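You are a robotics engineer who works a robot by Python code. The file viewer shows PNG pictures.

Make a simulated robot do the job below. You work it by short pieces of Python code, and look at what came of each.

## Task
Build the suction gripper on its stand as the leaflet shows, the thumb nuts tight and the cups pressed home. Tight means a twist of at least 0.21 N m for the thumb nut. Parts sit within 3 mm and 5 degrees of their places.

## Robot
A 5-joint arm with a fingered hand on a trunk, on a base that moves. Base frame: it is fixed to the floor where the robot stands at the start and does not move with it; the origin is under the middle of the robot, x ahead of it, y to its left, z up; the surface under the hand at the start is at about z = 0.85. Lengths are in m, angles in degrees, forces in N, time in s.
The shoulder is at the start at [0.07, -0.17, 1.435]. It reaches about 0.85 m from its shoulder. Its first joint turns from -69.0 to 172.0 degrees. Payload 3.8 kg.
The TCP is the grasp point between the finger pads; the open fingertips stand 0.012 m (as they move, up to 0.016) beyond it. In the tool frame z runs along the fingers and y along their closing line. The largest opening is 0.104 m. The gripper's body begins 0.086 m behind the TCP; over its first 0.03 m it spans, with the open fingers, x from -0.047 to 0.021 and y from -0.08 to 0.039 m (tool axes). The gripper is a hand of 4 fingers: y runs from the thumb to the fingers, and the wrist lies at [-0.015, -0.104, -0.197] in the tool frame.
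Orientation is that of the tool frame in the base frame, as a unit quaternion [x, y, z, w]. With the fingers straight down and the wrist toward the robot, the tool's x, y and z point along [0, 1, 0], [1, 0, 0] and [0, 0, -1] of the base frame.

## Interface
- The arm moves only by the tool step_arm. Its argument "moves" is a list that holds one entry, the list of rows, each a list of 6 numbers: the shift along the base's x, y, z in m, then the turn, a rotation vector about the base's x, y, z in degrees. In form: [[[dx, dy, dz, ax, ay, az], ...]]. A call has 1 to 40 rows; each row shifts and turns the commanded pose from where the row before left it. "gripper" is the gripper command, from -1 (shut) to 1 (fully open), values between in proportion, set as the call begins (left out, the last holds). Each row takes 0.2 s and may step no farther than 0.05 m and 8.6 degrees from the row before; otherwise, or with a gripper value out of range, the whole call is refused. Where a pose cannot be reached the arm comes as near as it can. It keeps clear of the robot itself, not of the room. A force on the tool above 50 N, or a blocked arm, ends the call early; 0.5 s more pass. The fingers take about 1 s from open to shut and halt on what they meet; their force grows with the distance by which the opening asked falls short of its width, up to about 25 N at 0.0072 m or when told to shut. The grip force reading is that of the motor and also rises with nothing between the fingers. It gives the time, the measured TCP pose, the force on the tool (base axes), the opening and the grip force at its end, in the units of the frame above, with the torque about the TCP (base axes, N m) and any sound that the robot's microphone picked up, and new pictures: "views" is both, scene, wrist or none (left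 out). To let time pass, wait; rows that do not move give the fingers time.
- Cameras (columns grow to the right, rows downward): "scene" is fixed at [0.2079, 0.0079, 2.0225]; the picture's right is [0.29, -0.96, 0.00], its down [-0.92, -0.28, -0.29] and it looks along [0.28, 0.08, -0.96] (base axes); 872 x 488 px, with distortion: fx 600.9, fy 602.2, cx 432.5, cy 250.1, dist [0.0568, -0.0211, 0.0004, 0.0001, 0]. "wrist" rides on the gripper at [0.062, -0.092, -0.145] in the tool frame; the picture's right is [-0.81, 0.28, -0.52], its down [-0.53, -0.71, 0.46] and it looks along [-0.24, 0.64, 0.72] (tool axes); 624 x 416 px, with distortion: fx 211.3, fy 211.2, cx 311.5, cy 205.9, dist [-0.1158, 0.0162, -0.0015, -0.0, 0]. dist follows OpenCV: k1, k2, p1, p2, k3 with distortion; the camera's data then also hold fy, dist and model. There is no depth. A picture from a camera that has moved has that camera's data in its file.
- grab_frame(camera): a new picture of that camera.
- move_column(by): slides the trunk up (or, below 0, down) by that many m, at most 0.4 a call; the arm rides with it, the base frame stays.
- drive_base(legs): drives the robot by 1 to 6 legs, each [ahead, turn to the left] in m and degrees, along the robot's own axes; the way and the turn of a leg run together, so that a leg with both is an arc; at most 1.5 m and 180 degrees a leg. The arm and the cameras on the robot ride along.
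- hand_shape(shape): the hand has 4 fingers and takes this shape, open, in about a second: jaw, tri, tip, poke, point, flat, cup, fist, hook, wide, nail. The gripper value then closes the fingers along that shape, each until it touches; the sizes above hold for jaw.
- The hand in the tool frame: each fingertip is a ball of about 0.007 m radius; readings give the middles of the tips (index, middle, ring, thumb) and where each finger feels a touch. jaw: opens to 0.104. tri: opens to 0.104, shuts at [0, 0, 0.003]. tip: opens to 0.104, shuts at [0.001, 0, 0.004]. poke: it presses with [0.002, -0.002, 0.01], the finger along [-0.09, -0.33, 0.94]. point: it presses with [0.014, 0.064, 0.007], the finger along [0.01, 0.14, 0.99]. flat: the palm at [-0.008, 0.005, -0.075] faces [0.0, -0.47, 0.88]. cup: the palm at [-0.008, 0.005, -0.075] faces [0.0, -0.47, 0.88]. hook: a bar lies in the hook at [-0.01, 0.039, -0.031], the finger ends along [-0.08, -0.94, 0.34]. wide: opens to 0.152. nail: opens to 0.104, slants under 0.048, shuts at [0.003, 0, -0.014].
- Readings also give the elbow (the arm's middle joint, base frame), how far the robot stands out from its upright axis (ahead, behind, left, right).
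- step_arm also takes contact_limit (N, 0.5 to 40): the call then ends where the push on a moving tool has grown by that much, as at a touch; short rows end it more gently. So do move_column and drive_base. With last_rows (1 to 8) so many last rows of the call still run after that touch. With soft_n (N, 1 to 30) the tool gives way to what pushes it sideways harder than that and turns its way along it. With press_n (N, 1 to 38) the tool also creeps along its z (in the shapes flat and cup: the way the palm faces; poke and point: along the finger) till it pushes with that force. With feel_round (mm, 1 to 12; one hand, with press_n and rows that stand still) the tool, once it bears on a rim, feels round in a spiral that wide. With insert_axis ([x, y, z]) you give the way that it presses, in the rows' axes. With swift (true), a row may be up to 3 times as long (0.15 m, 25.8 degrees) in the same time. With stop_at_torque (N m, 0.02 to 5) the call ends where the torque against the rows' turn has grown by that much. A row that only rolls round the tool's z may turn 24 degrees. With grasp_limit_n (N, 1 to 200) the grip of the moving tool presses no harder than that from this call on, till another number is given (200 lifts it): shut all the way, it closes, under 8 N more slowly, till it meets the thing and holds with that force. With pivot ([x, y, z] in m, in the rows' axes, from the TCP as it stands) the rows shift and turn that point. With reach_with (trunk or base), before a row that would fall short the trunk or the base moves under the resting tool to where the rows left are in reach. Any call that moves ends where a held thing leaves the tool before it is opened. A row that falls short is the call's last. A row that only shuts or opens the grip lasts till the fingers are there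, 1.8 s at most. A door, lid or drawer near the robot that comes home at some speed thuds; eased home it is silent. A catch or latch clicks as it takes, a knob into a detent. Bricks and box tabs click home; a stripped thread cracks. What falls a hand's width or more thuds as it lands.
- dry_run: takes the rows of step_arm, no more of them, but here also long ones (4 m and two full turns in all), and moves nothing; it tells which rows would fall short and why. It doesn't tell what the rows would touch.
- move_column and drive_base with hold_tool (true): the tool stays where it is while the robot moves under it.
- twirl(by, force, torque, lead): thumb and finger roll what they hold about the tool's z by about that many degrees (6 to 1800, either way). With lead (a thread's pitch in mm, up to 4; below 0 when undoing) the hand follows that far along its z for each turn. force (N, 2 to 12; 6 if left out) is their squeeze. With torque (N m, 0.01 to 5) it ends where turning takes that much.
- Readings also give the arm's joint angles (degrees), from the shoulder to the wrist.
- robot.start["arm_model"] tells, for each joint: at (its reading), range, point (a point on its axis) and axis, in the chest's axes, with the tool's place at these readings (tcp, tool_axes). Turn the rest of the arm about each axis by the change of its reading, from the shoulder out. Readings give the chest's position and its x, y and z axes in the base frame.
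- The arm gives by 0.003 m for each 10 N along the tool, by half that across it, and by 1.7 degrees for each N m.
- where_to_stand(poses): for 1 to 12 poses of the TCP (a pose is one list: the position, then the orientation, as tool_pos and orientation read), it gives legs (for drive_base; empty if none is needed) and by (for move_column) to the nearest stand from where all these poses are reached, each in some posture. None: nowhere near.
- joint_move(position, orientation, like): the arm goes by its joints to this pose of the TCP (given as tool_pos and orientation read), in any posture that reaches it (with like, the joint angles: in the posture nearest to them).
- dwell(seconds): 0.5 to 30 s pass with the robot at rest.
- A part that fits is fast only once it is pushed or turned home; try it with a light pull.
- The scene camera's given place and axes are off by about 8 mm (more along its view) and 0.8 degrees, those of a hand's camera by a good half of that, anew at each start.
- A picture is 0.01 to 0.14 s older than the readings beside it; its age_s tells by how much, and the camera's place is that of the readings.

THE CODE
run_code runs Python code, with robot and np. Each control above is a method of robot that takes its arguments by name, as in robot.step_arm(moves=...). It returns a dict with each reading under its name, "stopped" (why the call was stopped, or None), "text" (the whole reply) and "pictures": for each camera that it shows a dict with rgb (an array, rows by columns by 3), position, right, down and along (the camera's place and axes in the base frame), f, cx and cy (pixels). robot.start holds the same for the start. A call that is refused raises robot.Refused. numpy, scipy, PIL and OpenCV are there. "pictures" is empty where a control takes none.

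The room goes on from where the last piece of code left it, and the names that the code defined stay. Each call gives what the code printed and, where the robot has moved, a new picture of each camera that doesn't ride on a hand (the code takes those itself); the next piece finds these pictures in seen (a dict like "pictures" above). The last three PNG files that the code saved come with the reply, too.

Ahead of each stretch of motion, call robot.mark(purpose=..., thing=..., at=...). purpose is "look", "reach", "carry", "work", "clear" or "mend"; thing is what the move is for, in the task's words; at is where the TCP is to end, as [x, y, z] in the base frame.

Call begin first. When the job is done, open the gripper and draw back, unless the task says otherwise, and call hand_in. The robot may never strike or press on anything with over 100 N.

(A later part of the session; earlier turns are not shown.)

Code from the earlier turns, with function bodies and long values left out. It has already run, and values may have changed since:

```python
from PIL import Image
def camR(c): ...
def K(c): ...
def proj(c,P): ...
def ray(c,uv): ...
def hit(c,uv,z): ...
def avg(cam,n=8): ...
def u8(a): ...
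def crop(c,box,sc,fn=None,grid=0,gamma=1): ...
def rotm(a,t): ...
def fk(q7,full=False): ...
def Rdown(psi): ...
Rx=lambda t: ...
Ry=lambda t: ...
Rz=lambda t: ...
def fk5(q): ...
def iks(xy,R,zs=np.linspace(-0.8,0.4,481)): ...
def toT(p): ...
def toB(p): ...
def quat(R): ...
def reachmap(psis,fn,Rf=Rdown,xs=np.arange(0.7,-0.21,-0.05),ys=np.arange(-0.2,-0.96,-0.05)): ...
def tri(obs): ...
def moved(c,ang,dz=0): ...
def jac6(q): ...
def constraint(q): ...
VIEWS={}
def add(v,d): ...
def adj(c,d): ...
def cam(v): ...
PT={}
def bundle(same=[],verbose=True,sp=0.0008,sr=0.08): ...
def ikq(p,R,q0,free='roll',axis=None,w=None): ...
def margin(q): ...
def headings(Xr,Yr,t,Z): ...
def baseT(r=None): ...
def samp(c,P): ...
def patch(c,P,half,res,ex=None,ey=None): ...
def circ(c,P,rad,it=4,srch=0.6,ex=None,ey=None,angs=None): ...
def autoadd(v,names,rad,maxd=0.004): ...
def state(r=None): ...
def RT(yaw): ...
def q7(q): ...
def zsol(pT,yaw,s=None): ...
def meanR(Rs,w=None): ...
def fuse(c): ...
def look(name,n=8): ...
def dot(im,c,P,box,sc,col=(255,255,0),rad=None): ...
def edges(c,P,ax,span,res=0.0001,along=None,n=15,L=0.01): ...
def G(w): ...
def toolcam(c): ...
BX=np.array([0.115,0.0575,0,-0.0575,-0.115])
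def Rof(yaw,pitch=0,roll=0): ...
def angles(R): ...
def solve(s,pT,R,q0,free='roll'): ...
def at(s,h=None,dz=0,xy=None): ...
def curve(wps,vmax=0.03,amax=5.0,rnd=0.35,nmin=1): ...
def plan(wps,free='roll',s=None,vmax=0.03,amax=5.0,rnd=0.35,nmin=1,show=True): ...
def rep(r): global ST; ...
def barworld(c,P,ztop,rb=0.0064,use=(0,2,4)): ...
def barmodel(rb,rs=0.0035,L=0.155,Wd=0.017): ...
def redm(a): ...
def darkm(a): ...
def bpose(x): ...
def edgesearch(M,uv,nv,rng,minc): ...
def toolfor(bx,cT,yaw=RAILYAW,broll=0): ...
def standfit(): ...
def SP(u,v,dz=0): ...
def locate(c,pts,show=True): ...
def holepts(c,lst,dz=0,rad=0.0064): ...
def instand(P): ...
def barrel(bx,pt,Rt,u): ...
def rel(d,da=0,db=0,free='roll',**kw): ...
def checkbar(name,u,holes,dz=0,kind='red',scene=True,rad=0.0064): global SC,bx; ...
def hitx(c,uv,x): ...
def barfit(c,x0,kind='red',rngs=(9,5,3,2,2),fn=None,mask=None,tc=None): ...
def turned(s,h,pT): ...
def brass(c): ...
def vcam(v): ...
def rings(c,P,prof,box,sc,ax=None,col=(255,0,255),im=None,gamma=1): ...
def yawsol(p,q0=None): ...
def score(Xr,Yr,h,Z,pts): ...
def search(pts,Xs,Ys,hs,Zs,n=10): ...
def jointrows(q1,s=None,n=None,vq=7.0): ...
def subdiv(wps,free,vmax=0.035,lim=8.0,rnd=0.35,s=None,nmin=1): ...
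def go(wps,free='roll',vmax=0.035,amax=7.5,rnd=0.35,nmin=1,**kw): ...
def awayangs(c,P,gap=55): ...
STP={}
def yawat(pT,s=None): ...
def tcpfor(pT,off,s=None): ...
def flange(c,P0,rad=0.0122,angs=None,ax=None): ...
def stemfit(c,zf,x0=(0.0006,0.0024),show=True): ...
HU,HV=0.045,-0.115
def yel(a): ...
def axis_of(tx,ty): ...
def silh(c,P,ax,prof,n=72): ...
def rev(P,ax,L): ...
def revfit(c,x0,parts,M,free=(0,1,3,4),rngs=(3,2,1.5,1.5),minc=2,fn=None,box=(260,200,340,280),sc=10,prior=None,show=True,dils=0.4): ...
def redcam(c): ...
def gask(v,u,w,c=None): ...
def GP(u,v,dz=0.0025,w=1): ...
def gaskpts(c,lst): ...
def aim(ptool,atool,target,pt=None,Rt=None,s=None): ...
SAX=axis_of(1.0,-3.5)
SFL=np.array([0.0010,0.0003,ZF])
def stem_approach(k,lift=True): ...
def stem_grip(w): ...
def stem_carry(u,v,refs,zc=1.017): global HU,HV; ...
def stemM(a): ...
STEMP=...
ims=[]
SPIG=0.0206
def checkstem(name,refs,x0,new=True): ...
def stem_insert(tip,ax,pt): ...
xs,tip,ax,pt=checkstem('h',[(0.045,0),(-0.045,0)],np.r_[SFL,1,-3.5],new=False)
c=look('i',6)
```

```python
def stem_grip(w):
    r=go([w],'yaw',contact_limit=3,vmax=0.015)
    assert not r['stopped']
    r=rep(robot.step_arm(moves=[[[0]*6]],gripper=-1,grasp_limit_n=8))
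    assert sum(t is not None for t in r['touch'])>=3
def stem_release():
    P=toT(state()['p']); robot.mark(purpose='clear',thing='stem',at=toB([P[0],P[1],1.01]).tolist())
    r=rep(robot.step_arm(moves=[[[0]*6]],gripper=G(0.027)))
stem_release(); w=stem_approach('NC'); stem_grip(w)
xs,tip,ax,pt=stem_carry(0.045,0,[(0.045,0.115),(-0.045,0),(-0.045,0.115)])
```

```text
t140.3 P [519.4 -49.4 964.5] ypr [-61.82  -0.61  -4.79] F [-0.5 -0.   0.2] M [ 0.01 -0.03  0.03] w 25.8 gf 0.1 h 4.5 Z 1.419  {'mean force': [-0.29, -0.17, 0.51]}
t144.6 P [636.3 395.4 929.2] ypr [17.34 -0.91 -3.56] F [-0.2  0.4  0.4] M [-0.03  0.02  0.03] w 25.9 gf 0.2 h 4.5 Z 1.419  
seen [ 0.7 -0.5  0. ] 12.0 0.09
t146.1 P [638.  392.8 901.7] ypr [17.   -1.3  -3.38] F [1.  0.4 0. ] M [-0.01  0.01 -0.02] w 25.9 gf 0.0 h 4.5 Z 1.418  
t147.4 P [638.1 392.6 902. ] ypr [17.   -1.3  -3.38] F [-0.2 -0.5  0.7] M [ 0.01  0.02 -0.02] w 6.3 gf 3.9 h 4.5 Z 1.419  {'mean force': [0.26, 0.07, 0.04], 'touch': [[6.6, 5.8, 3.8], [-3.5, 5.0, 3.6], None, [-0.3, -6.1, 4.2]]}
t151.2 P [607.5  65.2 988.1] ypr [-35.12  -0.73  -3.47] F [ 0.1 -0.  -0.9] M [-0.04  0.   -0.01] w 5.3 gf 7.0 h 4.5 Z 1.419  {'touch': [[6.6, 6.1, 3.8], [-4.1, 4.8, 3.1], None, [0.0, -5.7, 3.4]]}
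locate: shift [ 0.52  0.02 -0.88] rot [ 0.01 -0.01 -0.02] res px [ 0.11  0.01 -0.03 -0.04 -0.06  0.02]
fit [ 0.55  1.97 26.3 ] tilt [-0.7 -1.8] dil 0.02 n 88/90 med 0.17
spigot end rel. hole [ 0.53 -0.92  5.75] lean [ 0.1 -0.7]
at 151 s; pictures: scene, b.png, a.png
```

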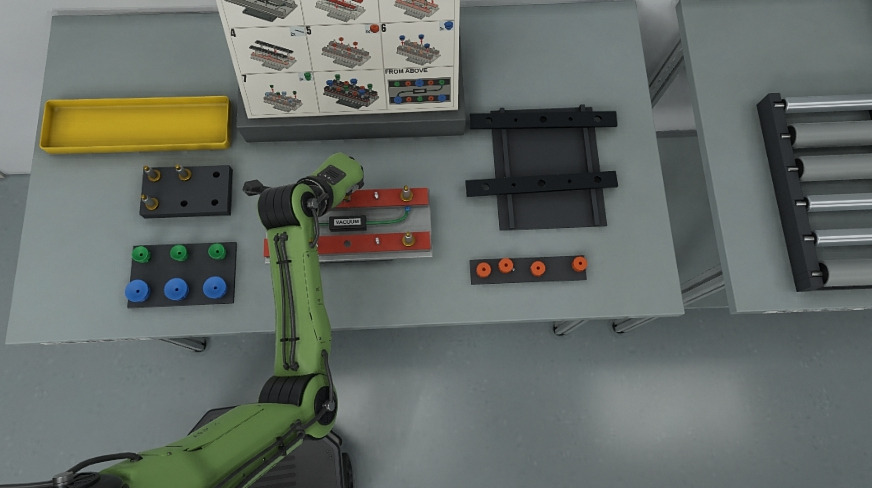

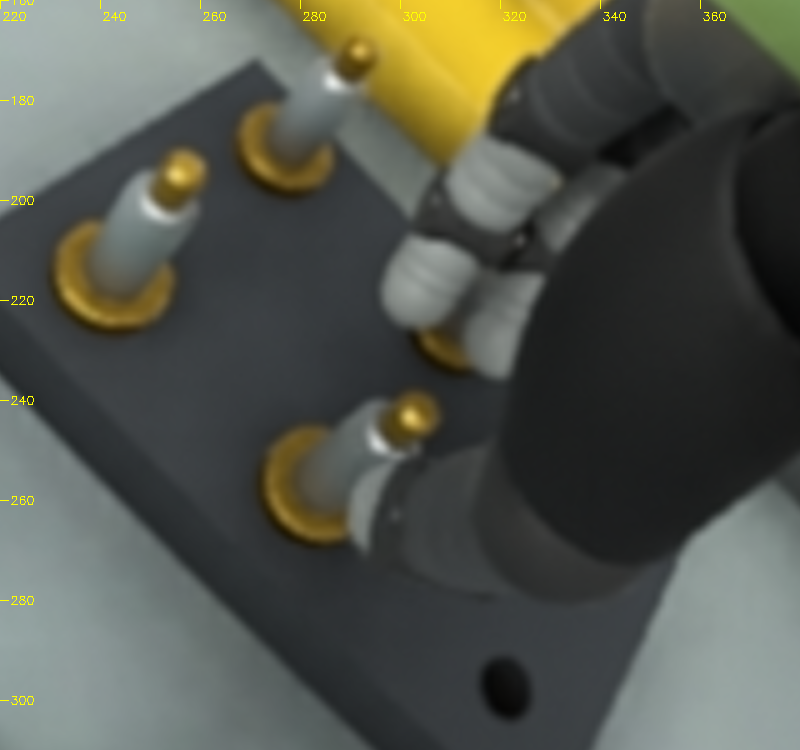

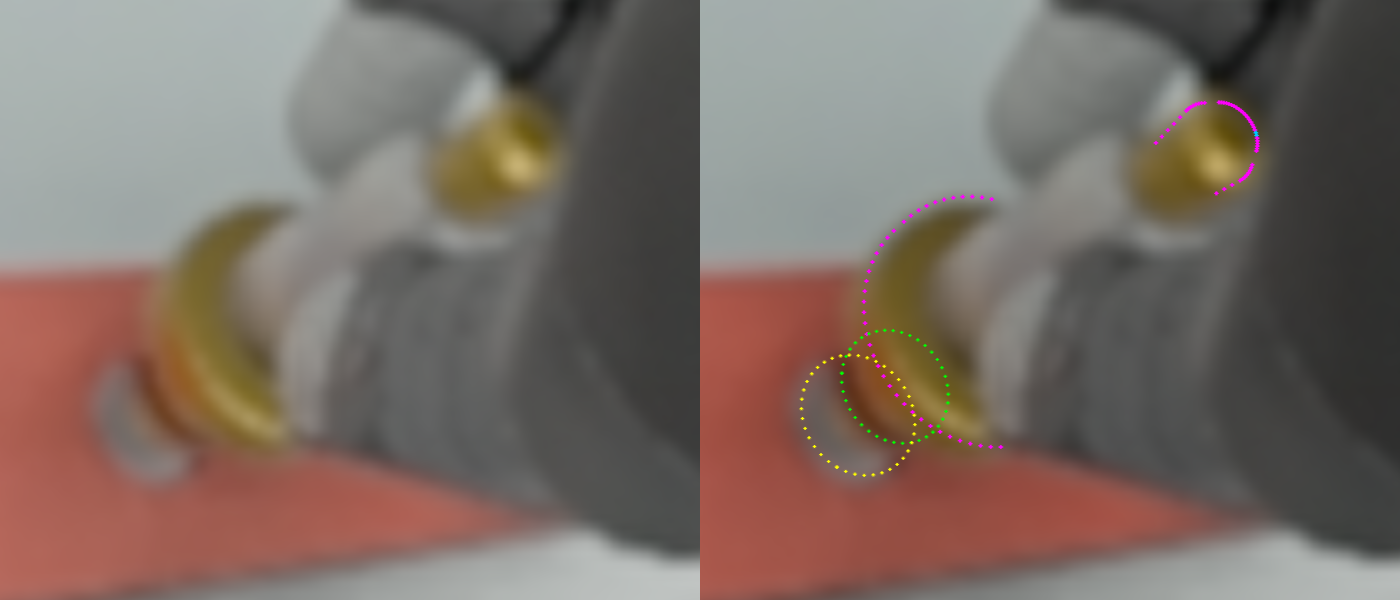

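```python
z=stem_insert(tip,ax,pt); assert z<0.9662
stem_release(); w=stem_approach('FC'); stem_grip(w)
xs,tip,ax,pt=stem_carry(-0.045,0,[(0.045,0.115),(-0.045,0.115)])
```

```text
t153.2 P [608.2  64.9 964.2] ypr [-33.43  -0.63  -3.58] F [ 1.8 -0.5  1.2] M [-0.   -0.03 -0.05] w 5.3 gf 7.3 h 4.5 Z 1.419  {'touch': [[6.3, 6.7, 4.3], [-4.1, 5.1, 2.7], None, [0.3, -4.8, 3.0]]}
TCP z 964.1
t154.6 P [607.2  64.8 961.6] ypr [-33.43  -0.71  -3.51] F [0.3 0.8 0.2] M [-0.01  0.01  0.02] w 26.5 gf 0.0 h 4.5 Z 1.419  {'mean force': [0.34, -0.26, 0.98]}
t158.0 P [698.5 394.8 927.4] ypr [15.94 -1.05 -3.26] F [ 0.1 -0.1  0.5] M [ 0.02  0.03 -0.03] w 26.5 gf 0.0 h 4.5 Z 1.418  
seen [ 0.2 -0.8  0. ] 12.0 0.12
t159.4 P [697.  392.4 902.2] ypr [15.1  -0.91 -3.66] F [ 0.2 -0.1  0.1] M [ 0.    0.   -0.01] w 26.5 gf 0.1 h 4.5 Z 1.419  
t160.7 P [697.  392.4 902.2] ypr [15.1  -0.91 -3.66] F [ 0.8 -0.1 -0.2] M [ 0.01 -0.01  0.01] w 7.2 gf 5.2 h 4.5 Z 1.419  {'mean force': [0.01, 0.22, 0.3], 'touch': [[6.0, 5.4, 3.6], [-3.5, 6.3, 3.7], None, [-0.1, -5.7, 2.8]]}
t164.9 P [518.2  66.2 987.7] ypr [-40.37  -0.69  -3.65] F [-0.4 -0.3 -0.3] M [-0.03  0.   -0.03] w 4.5 gf 8.1 h 4.5 Z 1.419  {'touch': [[5.3, 5.4, 3.8], [-6.0, 5.5, 2.4], None, [0.3, -5.4, 3.0]]}
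locate: shift [-0.11 -0.66 -0.99] rot [-0.01  0.02 -0.05] res px [ 0.13  0.04 -0.09 -0.02]
fit [-1.76  0.49 26.3 ] tilt [-2.  -4.1] dil -0.08 n 86/89 med 0.20
spigot end rel. hole [-3.27 -2.    5.24] lean [-2.5 -0.2]
at 165 s; pictures: scene, b.png, a.png
```

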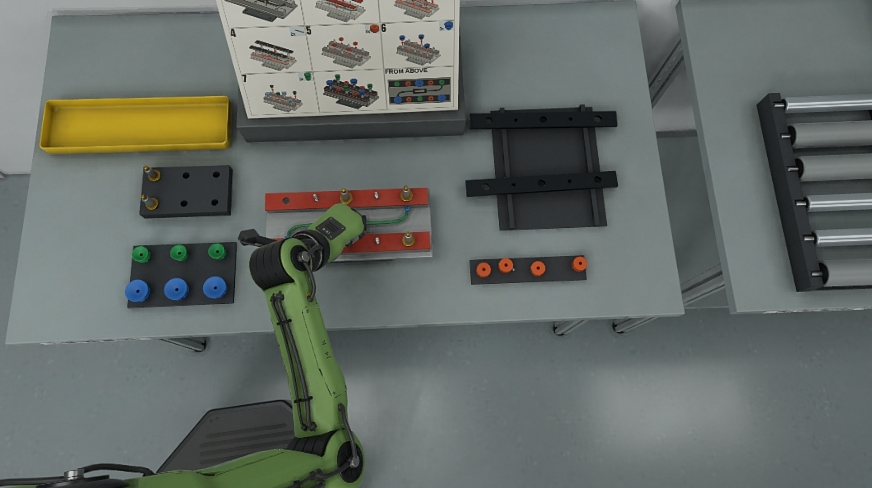

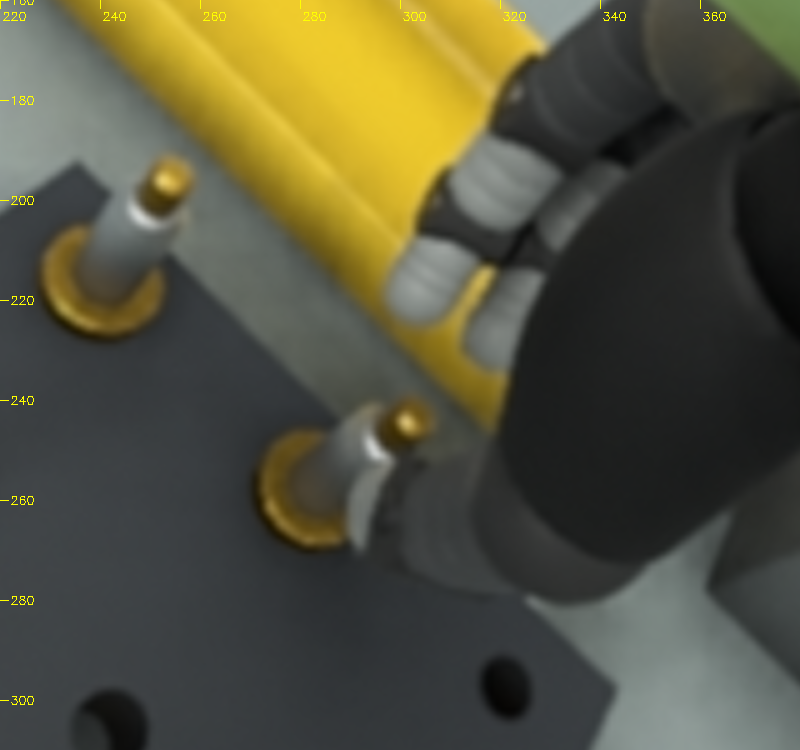

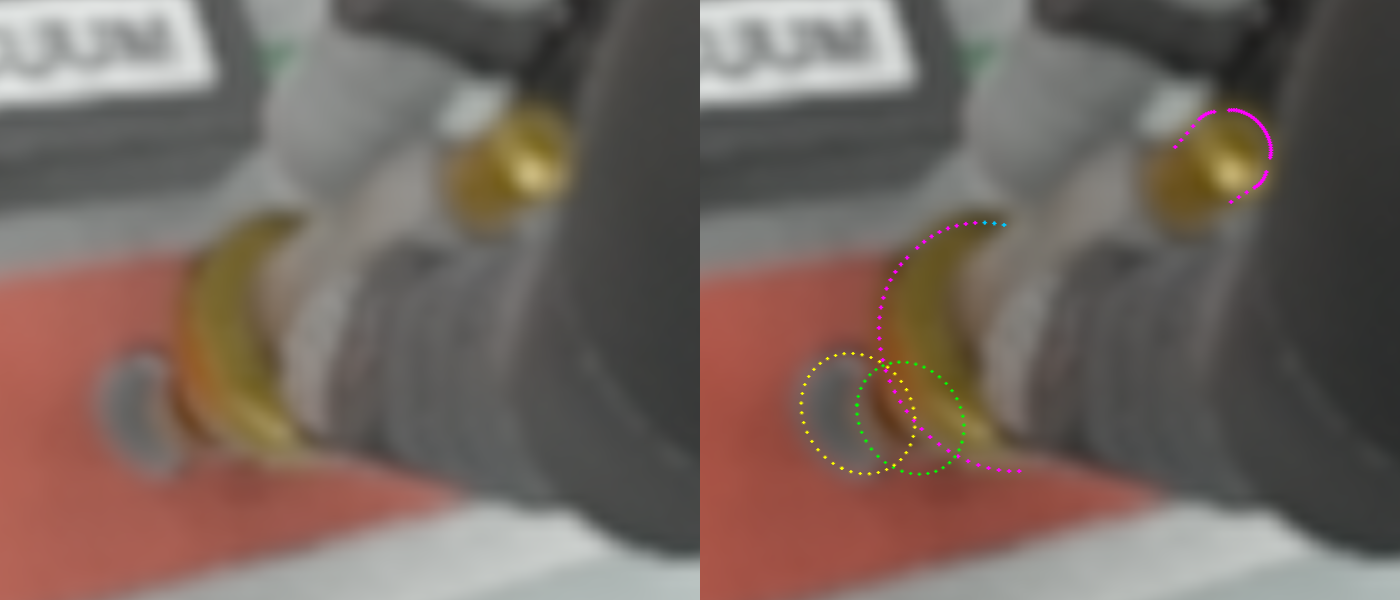

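```python
z=stem_insert(tip+[0.0002,0.0007,0],ax,pt); assert z<0.9662
def stem_grip(w):
    r=go([w],'yaw',contact_limit=3,vmax=0.015)
    assert not r['stopped']
    r=rep(robot.step_arm(moves=[[[0]*6]],gripper=-1,grasp_limit_n=6))
    assert sum(t is not None for t in r['touch'])>=3
stem_release(); w=stem_approach('NL'); stem_grip(w)
xs,tip,ax,pt=stem_carry(0.045,0.115,[(-0.045,0.115)])
crop(VIEWS['h'],(100,120,460,416),3,'b.png',20)
```

```text
t167.0 P [519.2  67.7 963.9] ypr [-36.42  -0.07  -4.48] F [-0.6 -0.3  0.9] M [-0.01  0.03  0.05] w 4.5 gf 7.7 h 4.5 Z 1.419  {'touch': [[4.8, 5.5, 4.7], [-4.8, 5.4, 3.6], None, [-0.5, -4.2, 2.9]]}
TCP z 963.9
t168.2 P [519.2  67.9 962.4] ypr [-36.41   0.    -4.4 ] F [-0.3  0.9 -0.4] M [-0.01 -0.01  0.05] w 27.5 gf 0.0 h 4.5 Z 1.419  {'mean force': [0.23, -0.19, 0.71]}
t171.6 P [634.  412.4 999. ] ypr [21.99 -1.22 -3.59] F [0.2 1.1 0.3] M [ 0.02 -0.01 -0.01] w 27.5 gf 0.0 h 4.5 Z 1.419  {'out of reach, approached as far as the arm can': "row 14 (row 14: the arm would meet the robot's body; short by 0.016 m and 2.0 degrees)"}
seen [ 0.8 -1.4  0. ] 12.4 0.16
t172.3 P [634.3 414.8 998.4] ypr [21.93 -1.03 -3.43] F [-0.3 -0.5 -0.5] M [ 0.02 -0.01  0.01] w 27.5 gf 0.0 h 4.5 Z 1.419  {'out of reach, approached as far as the arm can': "row 1 (row 1: the arm would meet the robot's body; short by 0.005 m and 0.0 degrees)"}
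t174.0 P [634.3 414.7 998.4] ypr [21.93 -1.03 -3.43] F [-0.2  0.3 -0.5] M [-0.01  0.    0.02] w 0.1 gf 6.2 h 4.5 Z 1.419  {'mean force': [-0.1, 0.06, 0.02]}
Traceback (most recent call last):
  File "code84", line 8, in <module>
    stem_release(); w=stem_approach('NL'); stem_grip(w)
                                           ~~~~~~~~~^^^
  File "code84", line 7, in stem_grip
    assert sum(t is not None for t in r['touch'])>=3
                                      ~^^^^^^^^^
KeyError: 'touch'
at 174 s; pictures: scene, b.png
```

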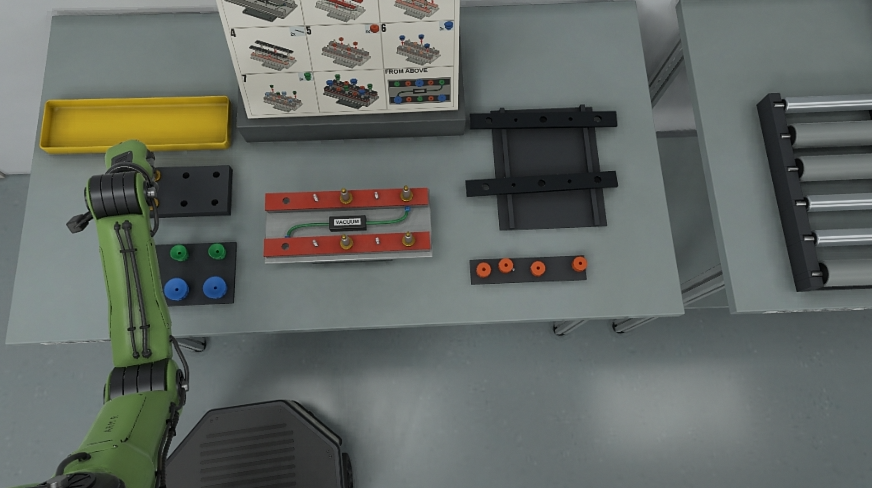

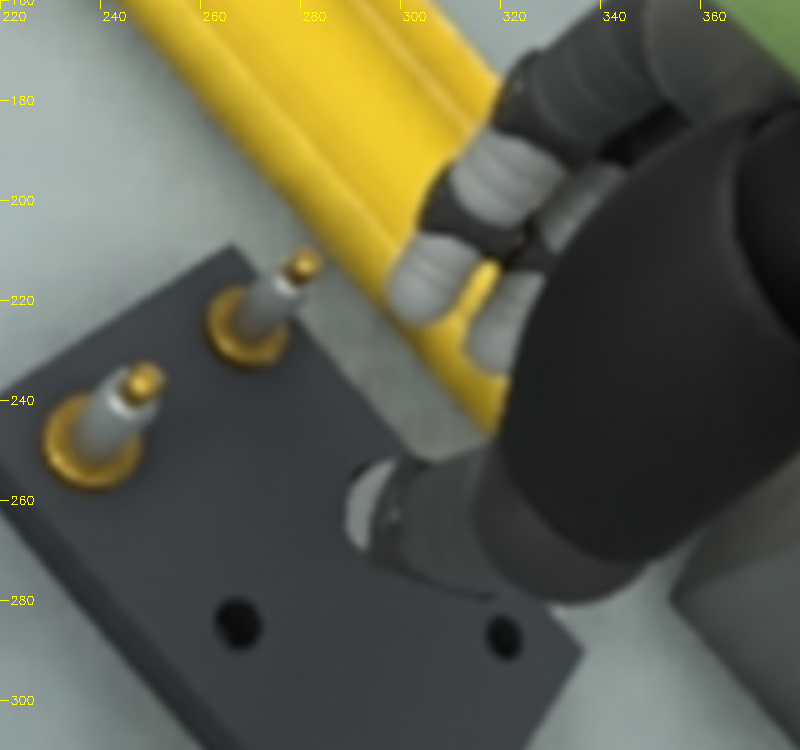

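```python
print(state()['q'])
def go(wps,free='roll',vmax=0.035,amax=7.5,rnd=0.35,nmin=1,**kw):
    rows,e=subdiv(wps,free,vmax,amax,rnd,nmin=nmin)
    d=robot.dry_run(moves=[rows]); assert 'would fall short' not in d, d['text']
    r=rep(robot.step_arm(moves=[rows],**kw))
    assert not any(k.startswith('out of reach') for k in r),'fell short'
    return r
robot.mark(purpose='reach',thing='fifth stem',at=toB([0.638,0.455,0.903]).tolist())
r=rep(robot.drive_base(legs=[[0,7.0]]))
k='NL'; w=aim(SFL,SAX,STP[k])
r=go([[w[0],w[1],0.965,w[3],w[4]],[w[0],w[1],0.928,w[3],w[4]]],'yaw',gripper=G(0.027)); print(state()['q'])
c=look('a'+k,6); F,r_,e=flange(c,STP[k]); print('seen',((F-STP[k])*1e3).round(1),round(r_*1e3,1),round(e,2)); assert e<0.35 and np.linalg.norm(F-STP[k])<0.003
w=aim(SFL,SAX,0.5*(F+STP[k]),c['tp']); stem_grip(w)
def stem_carry(u,v,refs,zc=1.017):
    global HU,HV
    HU,HV=u,v
    s=state(); y,p_,r_=angles(s['R']); P=toT(s['p'])
    w=aim(SFL+SAX*SPIG,SAX,GP(u,v,0.003+0.007,0.5)); robot.mark(purpose='carry',thing='stem',at=toB(np.array(w[:3])-[0,0,0.026]).tolist())
    d=np.array(w[:2])-P[:2]; d/=np.linalg.norm(d)
    r=go([[P[0],P[1],0.965,p_,r_],[P[0]+0.01*d[0],P[1]+0.01*d[1],zc,p_,r_],[w[0],w[1],zc,w[3],w[4]],w],'yaw',vmax=0.032)
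    return checkstem('h',refs,np.r_[SFL,1,-3.5])
xs,tip,ax,pt=stem_carry(0.045,0.115,[(-0.045,0.115)],zc=1.005)
crop(VIEWS['h'],(100,120,460,416),3,'b.png',20)
```

```text
[ 22.7 -10.9  86.7 -70.3 -17.2]
t175.3 P [630.4 489.7 997.2] ypr [28.96 -1.09 -3.37] F [ 0.2 -0.9  0.3] M [ 0.05 -0.02 -0.01] w 0.1 gf 5.8 h 11.5 Z 1.419  
t176.7 P [636.9 454.3 928.8] ypr [22.04 -0.85 -3.45] F [ 0.   0.7 -0.2] M [ 0.03 -0.02 -0.01] w 24.3 gf 0.2 h 11.5 Z 1.419  
[ 20.1  -6.5  77.3 -57.5 -10.8]
seen [ 0.6 -0.3  0. ] 12.2 0.12
t178.1 P [636.3 454.2 902.1] ypr [21.93 -1.09 -3.38] F [-0.8 -0.2  0.4] M [ 0.01  0.02 -0.01] w 24.3 gf 0.2 h 11.5 Z 1.418  
t179.6 P [636.3 454.2 902.1] ypr [21.92 -1.1  -3.43] F [-0.4 -0.3  0.5] M [ 0.02 -0.02 -0.02] w 3.3 gf 4.2 h 11.5 Z 1.418  {'mean force': [0.02, 0.13, 0.29], 'touch': [[4.5, 6.0, 4.5], [-4.6, 5.8, 4.1], None, [-0.9, -4.2, 4.0]]}
t183.6 P [610.6 179.2 988.2] ypr [-21.48  -0.67  -3.75] F [ 0.   0.  -0.8] M [ 0.02  0.02 -0.04] w 4.2 gf 3.9 h 11.5 Z 1.418  {'touch': [[4.6, 5.3, 3.2], [-7.1, 6.2, 3.3], None, [-1.0, -4.6, 4.0]]}
locate: shift [ 0.42  0.09 -0.06] rot [ 0.   -0.01  0.  ] res px [-0.   -0.01]
fit [-0.84 -0.38 26.3 ] tilt [ 1.2 -7.2] dil -0.41 n 75/93 med 0.20
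spigot end rel. hole [-1.19 -0.13  6.8 ] lean [-3.8  3.1]
at 184 s; pictures: scene, a.png, b.png
```

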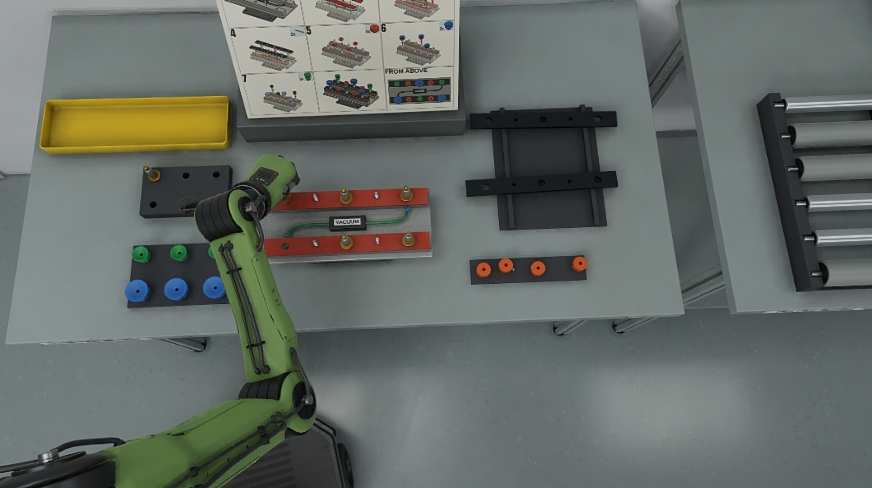

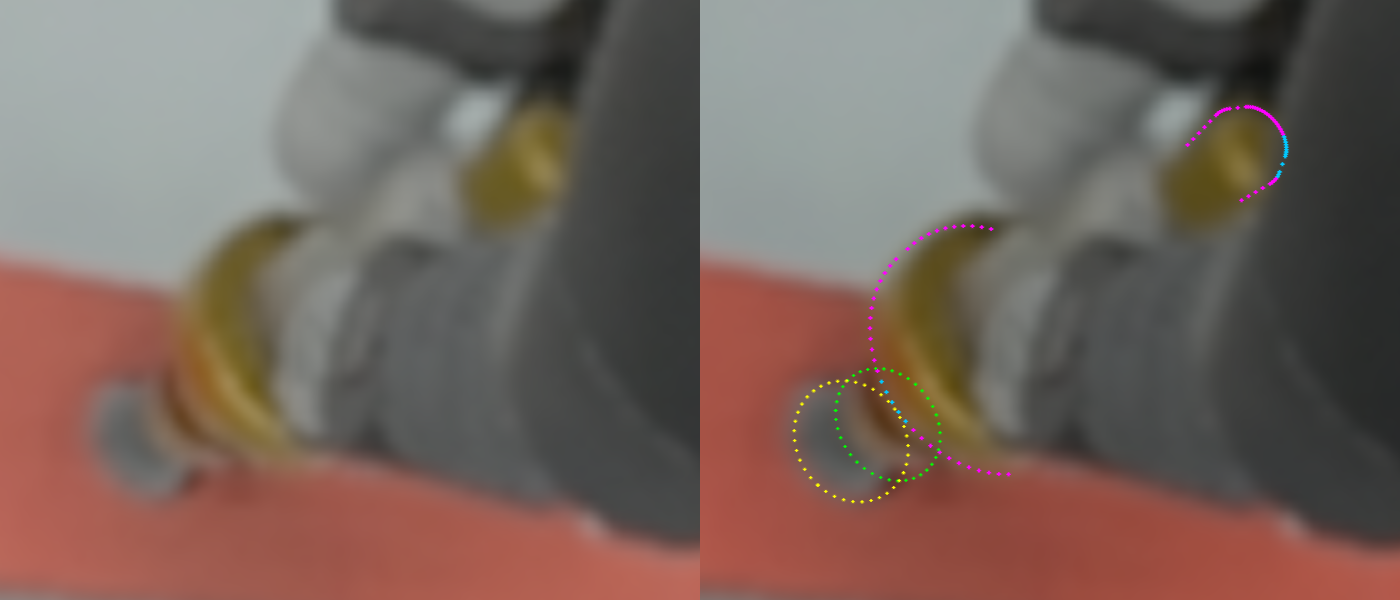

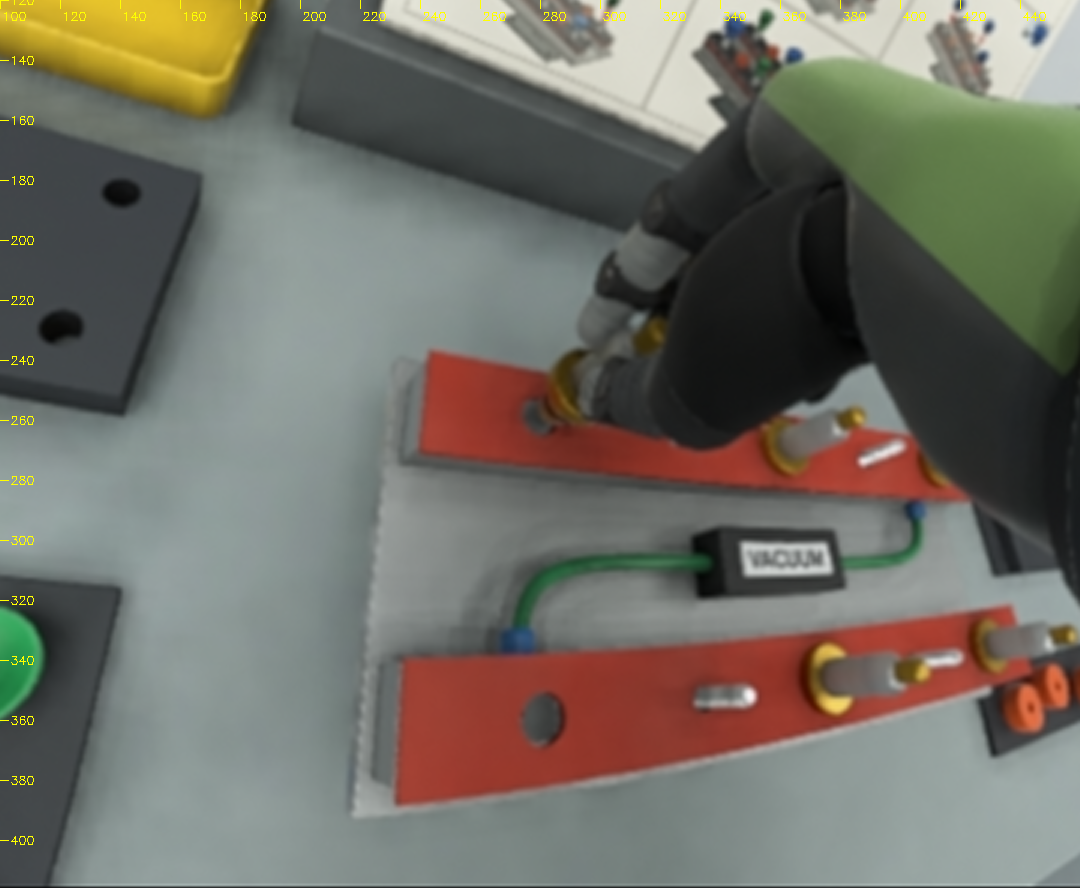

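```python
z=stem_insert(tip+[-0.0003,0.0008,0],axis_of(1.5,-6),pt); assert z<0.9662
stem_release(); w=stem_approach('FL'); stem_grip(w)
xs,tip,ax,pt=stem_carry(-0.045,0.115,[],zc=1.005) if False else (None,)*4
HU,HV=-0.045,0.115
s=state(); y,p_,r_=angles(s['R']); P=toT(s['p'])
w=aim(SFL+SAX*SPIG,SAX,GP(HU,HV,0.003+0.008,0.5)); robot.mark(purpose='carry',thing='stem',at=toB(np.array(w[:3])-[0,0,0.026]).tolist())
r=go([[P[0],P[1],0.965,p_,r_],[P[0]-0.006,P[1]-0.008,1.003,p_,r_],[w[0]+0.01,w[1]+0.03,1.003,w[3],w[4]],w],'yaw',vmax=0.032)
c=look('h',8); crop(c,(100,120,460,416),3,'b.png',20)
def holearc(c,u,v):
    cc=cam(c); d=toT(cc['position']-toB(GP(u,v))); a=np.degrees(np.arctan2(d[1],d[0]))
    P,r_,e=circ(redcam(cc),toB(GP(u,v)),0.0065,angs=a+np.arange(-100,101,6.)); print('arc',r_,e,(toT(P)-GP(u,v))*1e3); return [(GP(u,v),proj(cc,P))]
gk=gaskpts
gaskpts=lambda c,lst: holearc(c,HU,HV)
xs,tip,ax,pt=checkstem('h',[],np.r_[SFL,1,-3.5],new=False); gaskpts=gk
```

```text
t185.8 P [610.6 181.3 963.4] ypr [-18.17  -1.07  -4.7 ] F [ 0.6 -0.4  1.8] M [ 0.01  0.04 -0.02] w 4.2 gf 4.0 h 11.5 Z 1.419  {'touch': [[5.5, 5.3, 4.0], [-6.2, 6.7, 2.6], None, [-1.0, -4.9, 3.7]]}
TCP z 963.0
t187.0 P [609.9 181.1 962. ] ypr [-18.31  -1.09  -4.62] F [-0.  -0.3  0.2] M [-0.03 -0.01 -0.02] w 26.3 gf 0.1 h 11.5 Z 1.418  {'mean force': [0.03, -0.28, 0.46]}
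t190.1 P [697.5 454.  926.9] ypr [20.   -1.15 -3.55] F [ 0.6 -0.3  0.2] M [-0.03  0.   -0.02] w 26.3 gf 0.0 h 11.5 Z 1.418  
seen [ 0.2 -0.1  0. ] 12.1 0.14
t192.2 P [696.9 453.1 903.5] ypr [19.52 -0.99 -3.52] F [-0.8 -0.4  0.2] M [0.01 0.01 0.  ] w 26.3 gf 0.2 h 11.5 Z 1.418  
t193.5 P [697.2 452.7 903.2] ypr [19.49 -1.11 -3.49] F [-0.   0.8  0.5] M [-0.02 -0.02 -0.01] w 5.9 gf 4.5 h 11.5 Z 1.418  {'mean force': [0.21, -0.15, 0.03], 'touch': [[5.2, 6.1, 4.1], [-6.0, 6.0, 4.4], None, [-1.8, -6.0, 2.9]]}
t197.0 P [518.5 180.5 988.9] ypr [-21.87  -0.71  -3.5 ] F [ 0.   0.3 -1.2] M [-0.01 -0.02  0.  ] w 5.7 gf 4.1 h 11.5 Z 1.418  {'touch': [[5.1, 5.2, 3.9], [-6.4, 5.4, 4.0], None, [-0.6, -5.3, 3.7]]}
arc 0.006681846586883683 0.046622315587688486 [0.1185 0.0415 0.    ]
locate: shift [-0.11 -0.05 -0.02] rot [-0.  0. -0.] res px [0. 0.]
fit [-2.64  1.12 26.3 ] tilt [-2.5 -0.6] dil -0.13 n 85/90 med 0.16
spigot end rel. hole [-1.42 -4.04  7.64] lean [ 0.6 -2.7]
at 197 s; pictures: scene, b.png, a.png
```

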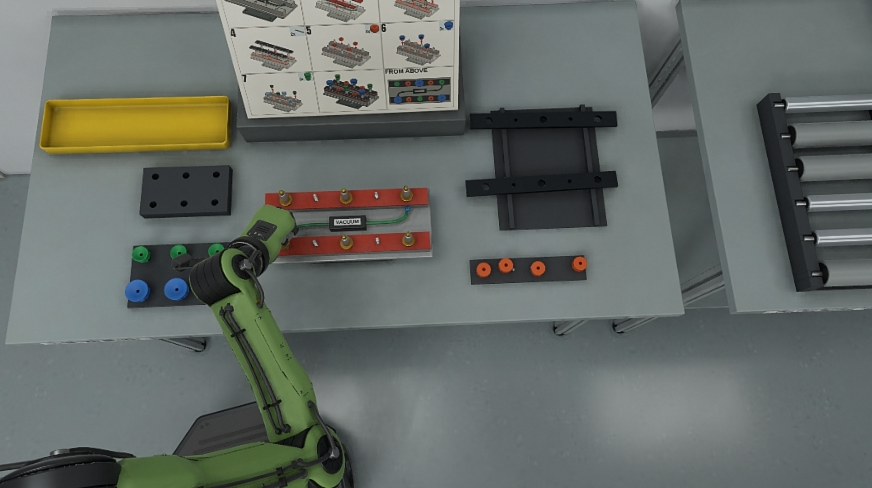

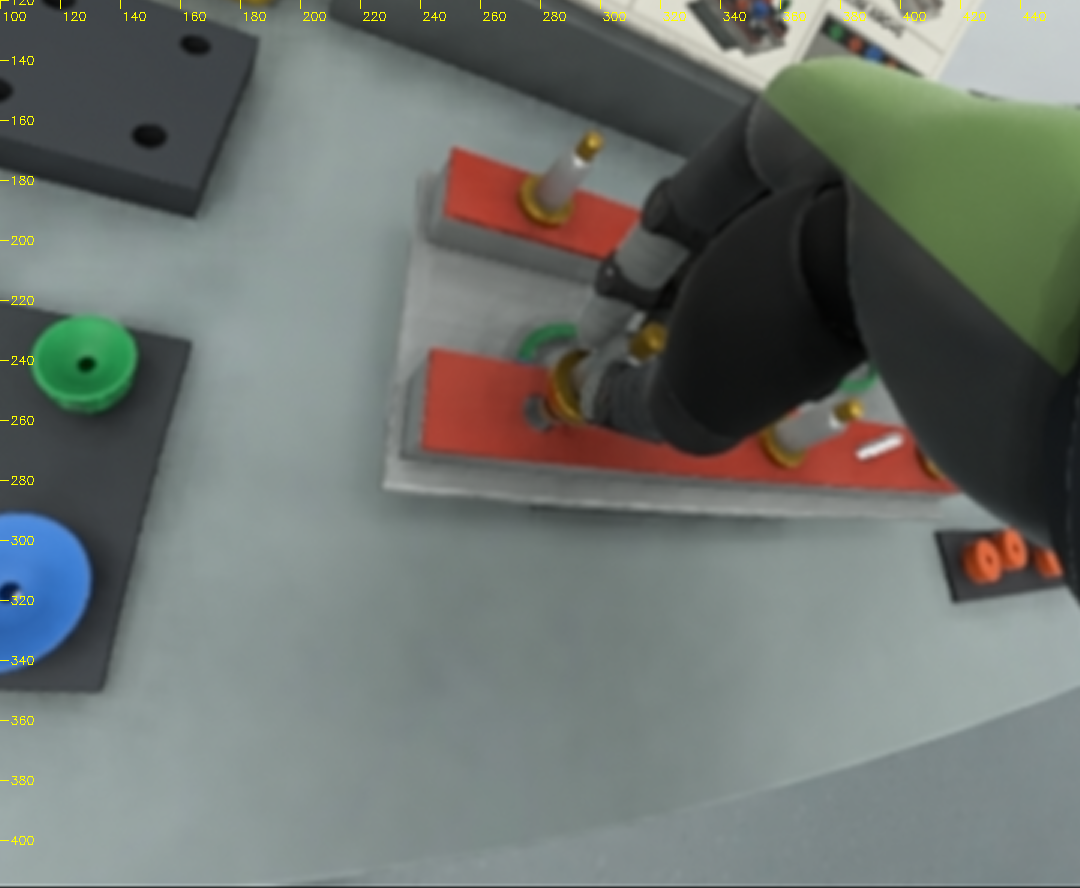

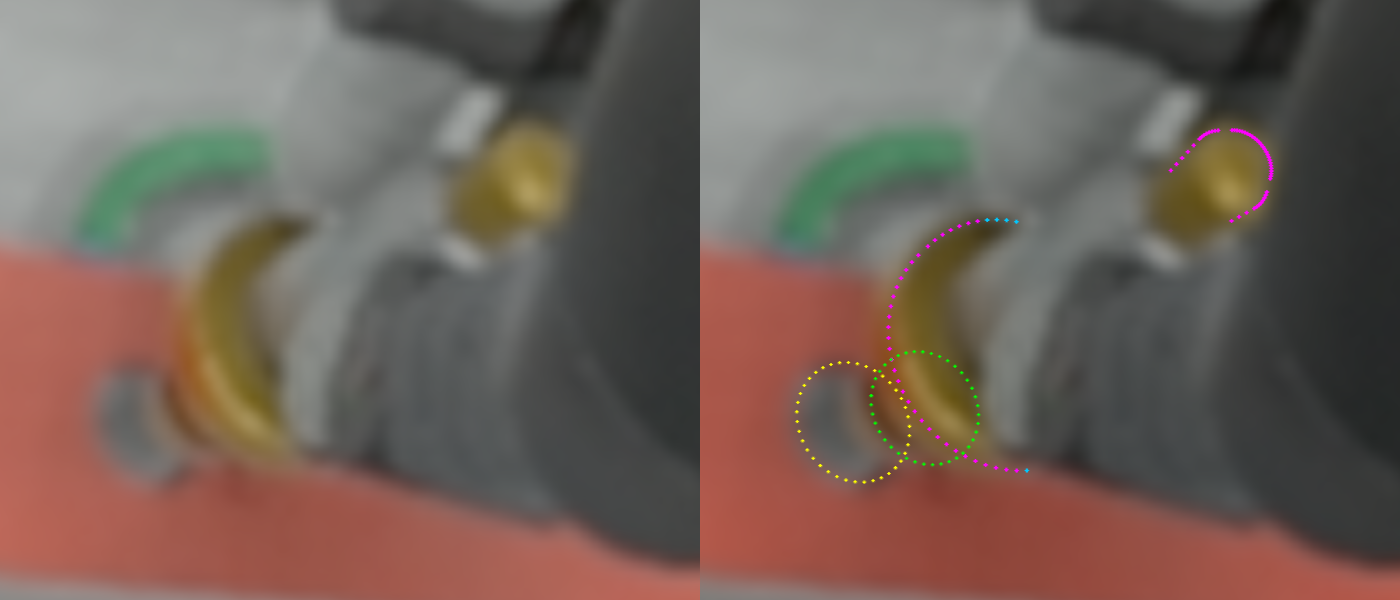

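```python
z=stem_insert(np.array([-0.001,-0.0021,tip[2]]),axis_of(0,-3.5),pt); assert z<0.9662
stem_release()
SC=avg('scene',10); crop(SC,(450,95,645,295),5,'b.png',10,gamma=0.7)
def darkbar(c,P,ztop):
    cc=cam(c); pts=[]
    for i in(0,2,4):
        Pi,r_,e=circ(cc,toB([P[0]-np.sin(np.radians(P[2]))*BX[i],P[1]+BX[i],ztop]),0.0073,srch=0.4); pts.append(toT(Pi)); print('  ',i,(pts[-1]*1e3).round(1),round(2e3*r_,1),round(e,2))
    pts=np.array(pts); a,b=np.polyfit(BX[[0,2,4]],pts[:,0],1); return np.array([b,np.mean(pts[:,1]-BX[[0,2,4]]),-np.degrees(np.arcsin(a))])
print(toT(hit(cam(SC),[(485.5,185.5),(541.5,182.6),(598,179.7)],0.8735).T).T,toT(PT['b2C']))
```

```text
t199.8 P [520.7 180.8 963.6] ypr [-19.32  -0.84  -3.28] F [-0.6  0.9  1.7] M [ 0.    0.01 -0.02] w 6.5 gf 5.6 h 11.5 Z 1.418 STOP stopped in row 10: the force on the tool changed by as much as was asked; the commanded pose now lies on the row's line, as far along as the tool got {'touch': [[5.1, 5.5, 4.3], [-6.4, 5.7, 3.0], None, [0.1, -6.0, 2.4]], 'stopped in row 10': "the force on the tool changed by as much as was asked; the commanded pose now lies on the row's line, as far along as the tool got"}
TCP z 963.5
t201.3 P [520.8 180.6 963.4] ypr [-19.32  -0.84  -3.28] F [-0.9  0.5  0.4] M [-0.   -0.01 -0.03] w 26.4 gf 0.1 h 11.5 Z 1.418  {'mean force': [-0.13, -0.3, 0.39]}
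[[ 0.6479 -0.2121  0.8735]
 [ 0.6486 -0.327   0.8735]
 [ 0.6492 -0.4429  0.8735]] [ 0.7912 -0.3438  0.8738]
at 201 s; pictures: scene, b.png
```

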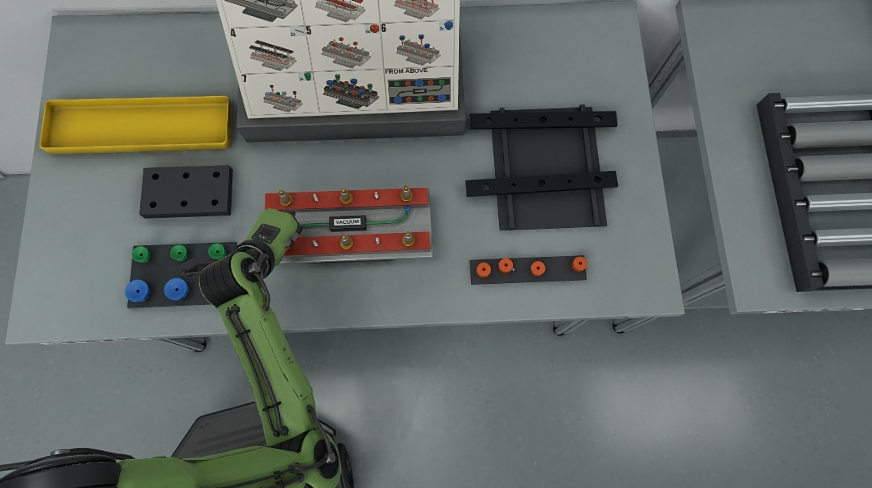

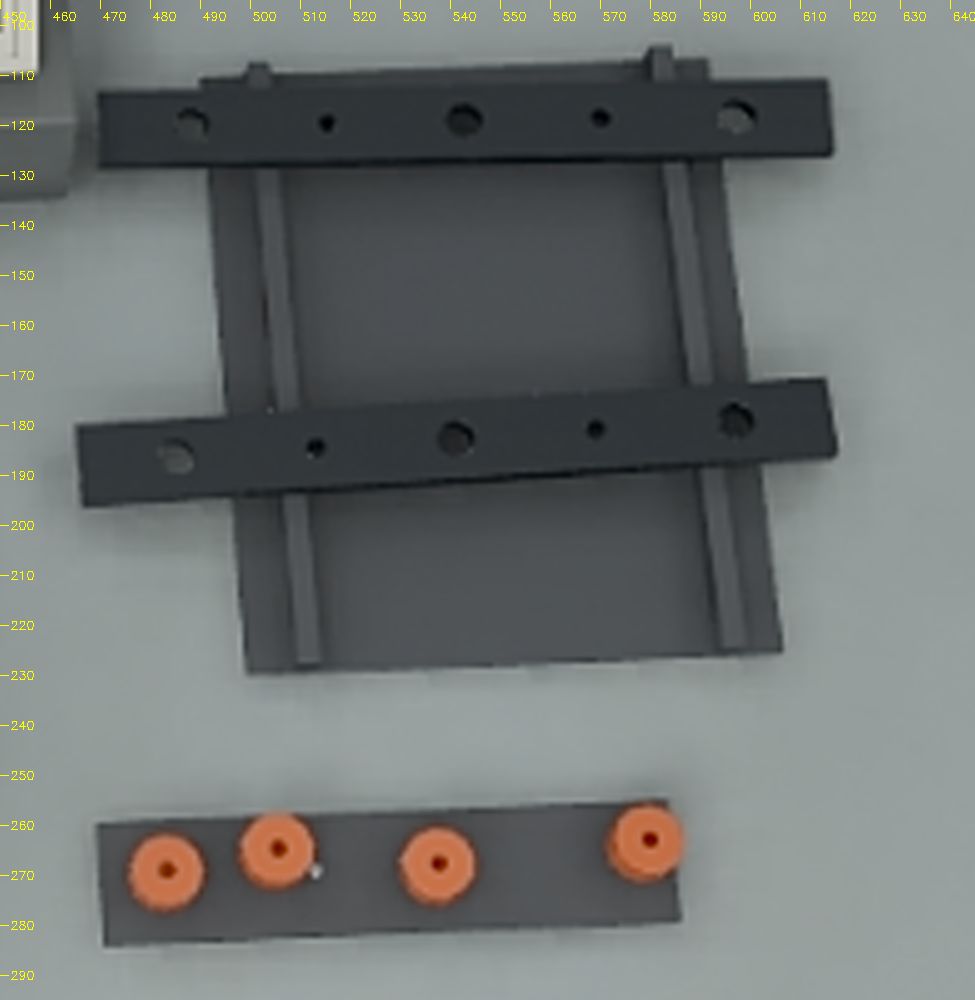

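```python
K1=darkbar(SC,[0.6486,-0.327,0.3],0.8738); K2=darkbar(SC,[0.7912,-0.3438,-1.8],0.8738); print(K1,K2)
s=state()
for Z in(0.0,-0.02):
  for nm,Kb,hs in(('b1',K1,(52,56,60,64)),('b2',K2,(38,41,44))):
    print(Z,nm,[(h,round(solve(at(s,h,Z,(0.053,-0.382)),[Kb[0],Kb[1],0.872],Rof(Kb[2]),[0,32,85,-60,60])[1],1)) for h in hs])
  for nm,u,hs in(('F',0.045,(86,88,90)),('N',-0.045,(90,92,94))):
    print(Z,nm,[(h,)+(lambda t:(round(t[1],1),round(margin(t[0]))))(solve(at(s,h,Z,(0.053,-0.382)),SP(u,0,0.061),Rof(-0.4),[10,38,85,-90,82])) for h in hs])
```

```text
0 [ 644.4 -212.   873.8] 11.8 0.36
   2 [ 648.2 -326.   873.8] 15.1 0.13
   4 [ 650.2 -441.   873.8] 15.0 0.14
   0 [ 794.6 -228.4  873.8] 14.9 0.66
   2 [ 791.1 -343.8  873.8] 15.3 0.15
   4 [ 784.7 -456.9  873.8] 13.5 0.32
[ 0.6476 -0.3263  1.4534] [ 0.7901 -0.343  -2.4652]
0.0 b1 [(52, np.float64(-0.1)), (56, np.float64(-1.3)), (60, np.float64(-2.3)), (64, np.float64(-3.0))]
0.0 b2 [(38, np.float64(3.8)), (41, np.float64(0.7)), (44, np.float64(-1.7))]
0.0 F [(86, np.float64(0.9), 24), (88, np.float64(-1.5), 24), (90, np.float64(-3.9), 24)]
0.0 N [(90, np.float64(2.5), 12), (92, np.float64(0.1), 12), (94, np.float64(-2.2), 12)]
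-0.02 b1 [(52, np.float64(-1.3)), (56, np.float64(-2.6)), (60, np.float64(-3.6)), (64, np.float64(-4.3))]
-0.02 b2 [(38, np.float64(2.3)), (41, np.float64(-0.6)), (44, np.float64(-3.0))]
-0.02 F [(86, np.float64(-0.0), 21), (88, np.float64(-2.5), 21), (90, np.float64(-5.1), 21)]
-0.02 N [(90, np.float64(1.6), 9), (92, np.float64(-0.9), 9), (94, np.float64(-3.3), 9)]
at 201 s; pictures: none, as the robot has not moved
```

```python
K1=np.array([0.6482,-0.3262,1.1]); K2=np.array([0.7911,-0.3438,-1.9])
s=state(); y,p_,r_=angles(s['R']); P=toT(s['p'])
s1=at(s,56,0,(0.053,-0.382)); q1,a=solve(s1,[0.64,-0.326,1.012],Rof(-3),[0,38,110,-85,70]); print(q1,a)
p1,R1,_,_=fk5(q1); P1=toT(s['cp']+s['C']@p1); y1,pp1,r1=angles(s['C']@R1); print(P1,y1,pp1,r1)
robot.mark(purpose='reach',thing='first black bar',at=toB([K1[0],K1[1],0.872]).tolist())
r=go([[P[0],P[1],1.015,p_,r_],list(P1)+[pp1,r1]],'yaw')
s=state(); cp=toT(s['cp']); d=np.array([0.053,-0.382])-cp[:2]; hd=np.degrees(np.arctan2(-d[1],-d[0]))
r=rep(robot.drive_base(legs=[[0,hd-s['h']],[-float(np.linalg.norm(d)),0],[0,56-hd]])); print(toT(state()['cp']))
r=go([[K1[0]-0.001,K1[1],0.94,K1[2],0],[K1[0]-0.001,K1[1],0.902,K1[2],0]],gripper=G(0.05)); print(r['fingertips'])
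c=look('k1',8); crop(c,(90,80,460,340),3.5,'a.png',20,gamma=0.6); print(darkbar(c,K1,0.8738))
```

```text
[-21.1586  52.1013 120.4082 -83.6793  85.858 ] -10.546211907853994
[0.4794 0.0455 1.012 ] -47.482199204800104 -2.5444437451708134e-14 -10.546211907853989
t203.4 P [ 478.2   46.1 1013.2] ypr [-47.74   0.35 -10.6 ] F [ 0.1 -0.7 -0.4] M [0.01 0.02 0.  ] w 26.7 gf 0.1 h 11.5 Z 1.418  
t213.0 P [ 639.7 -328.6 1012.5] ypr [ -3.82   0.17 -10.54] F [ 0.1 -0.1  0.4] M [-0.01  0.03  0.02] w 26.7 gf 0.0 h 55.6 Z 1.418  
[ 0.0521 -0.3806  1.4181]
t214.8 P [ 646.5 -327.8  902.7] ypr [ 1.19  0.01 -3.2 ] F [-0.5 -0.5 -1.2] M [-0.01 -0.04  0.02] w 48.0 gf 0.1 h 55.7 Z 1.419  
[[0.0078, 0.032, 0.0046], [-0.0084, 0.0315, 0.0036], [-0.0246, -0.0071, -0.0546], [0.0, -0.0325, 0.0029]]
   0 [ 646.  -211.4  873.8] 15.3 0.14
   2 [ 648.2 -327.   873.8] 14.9 0.11
   4 [ 650.1 -442.4  873.8] 14.8 0.25
[ 0.6481 -0.3269  1.0367]
at 215 s; pictures: scene, a.png
```

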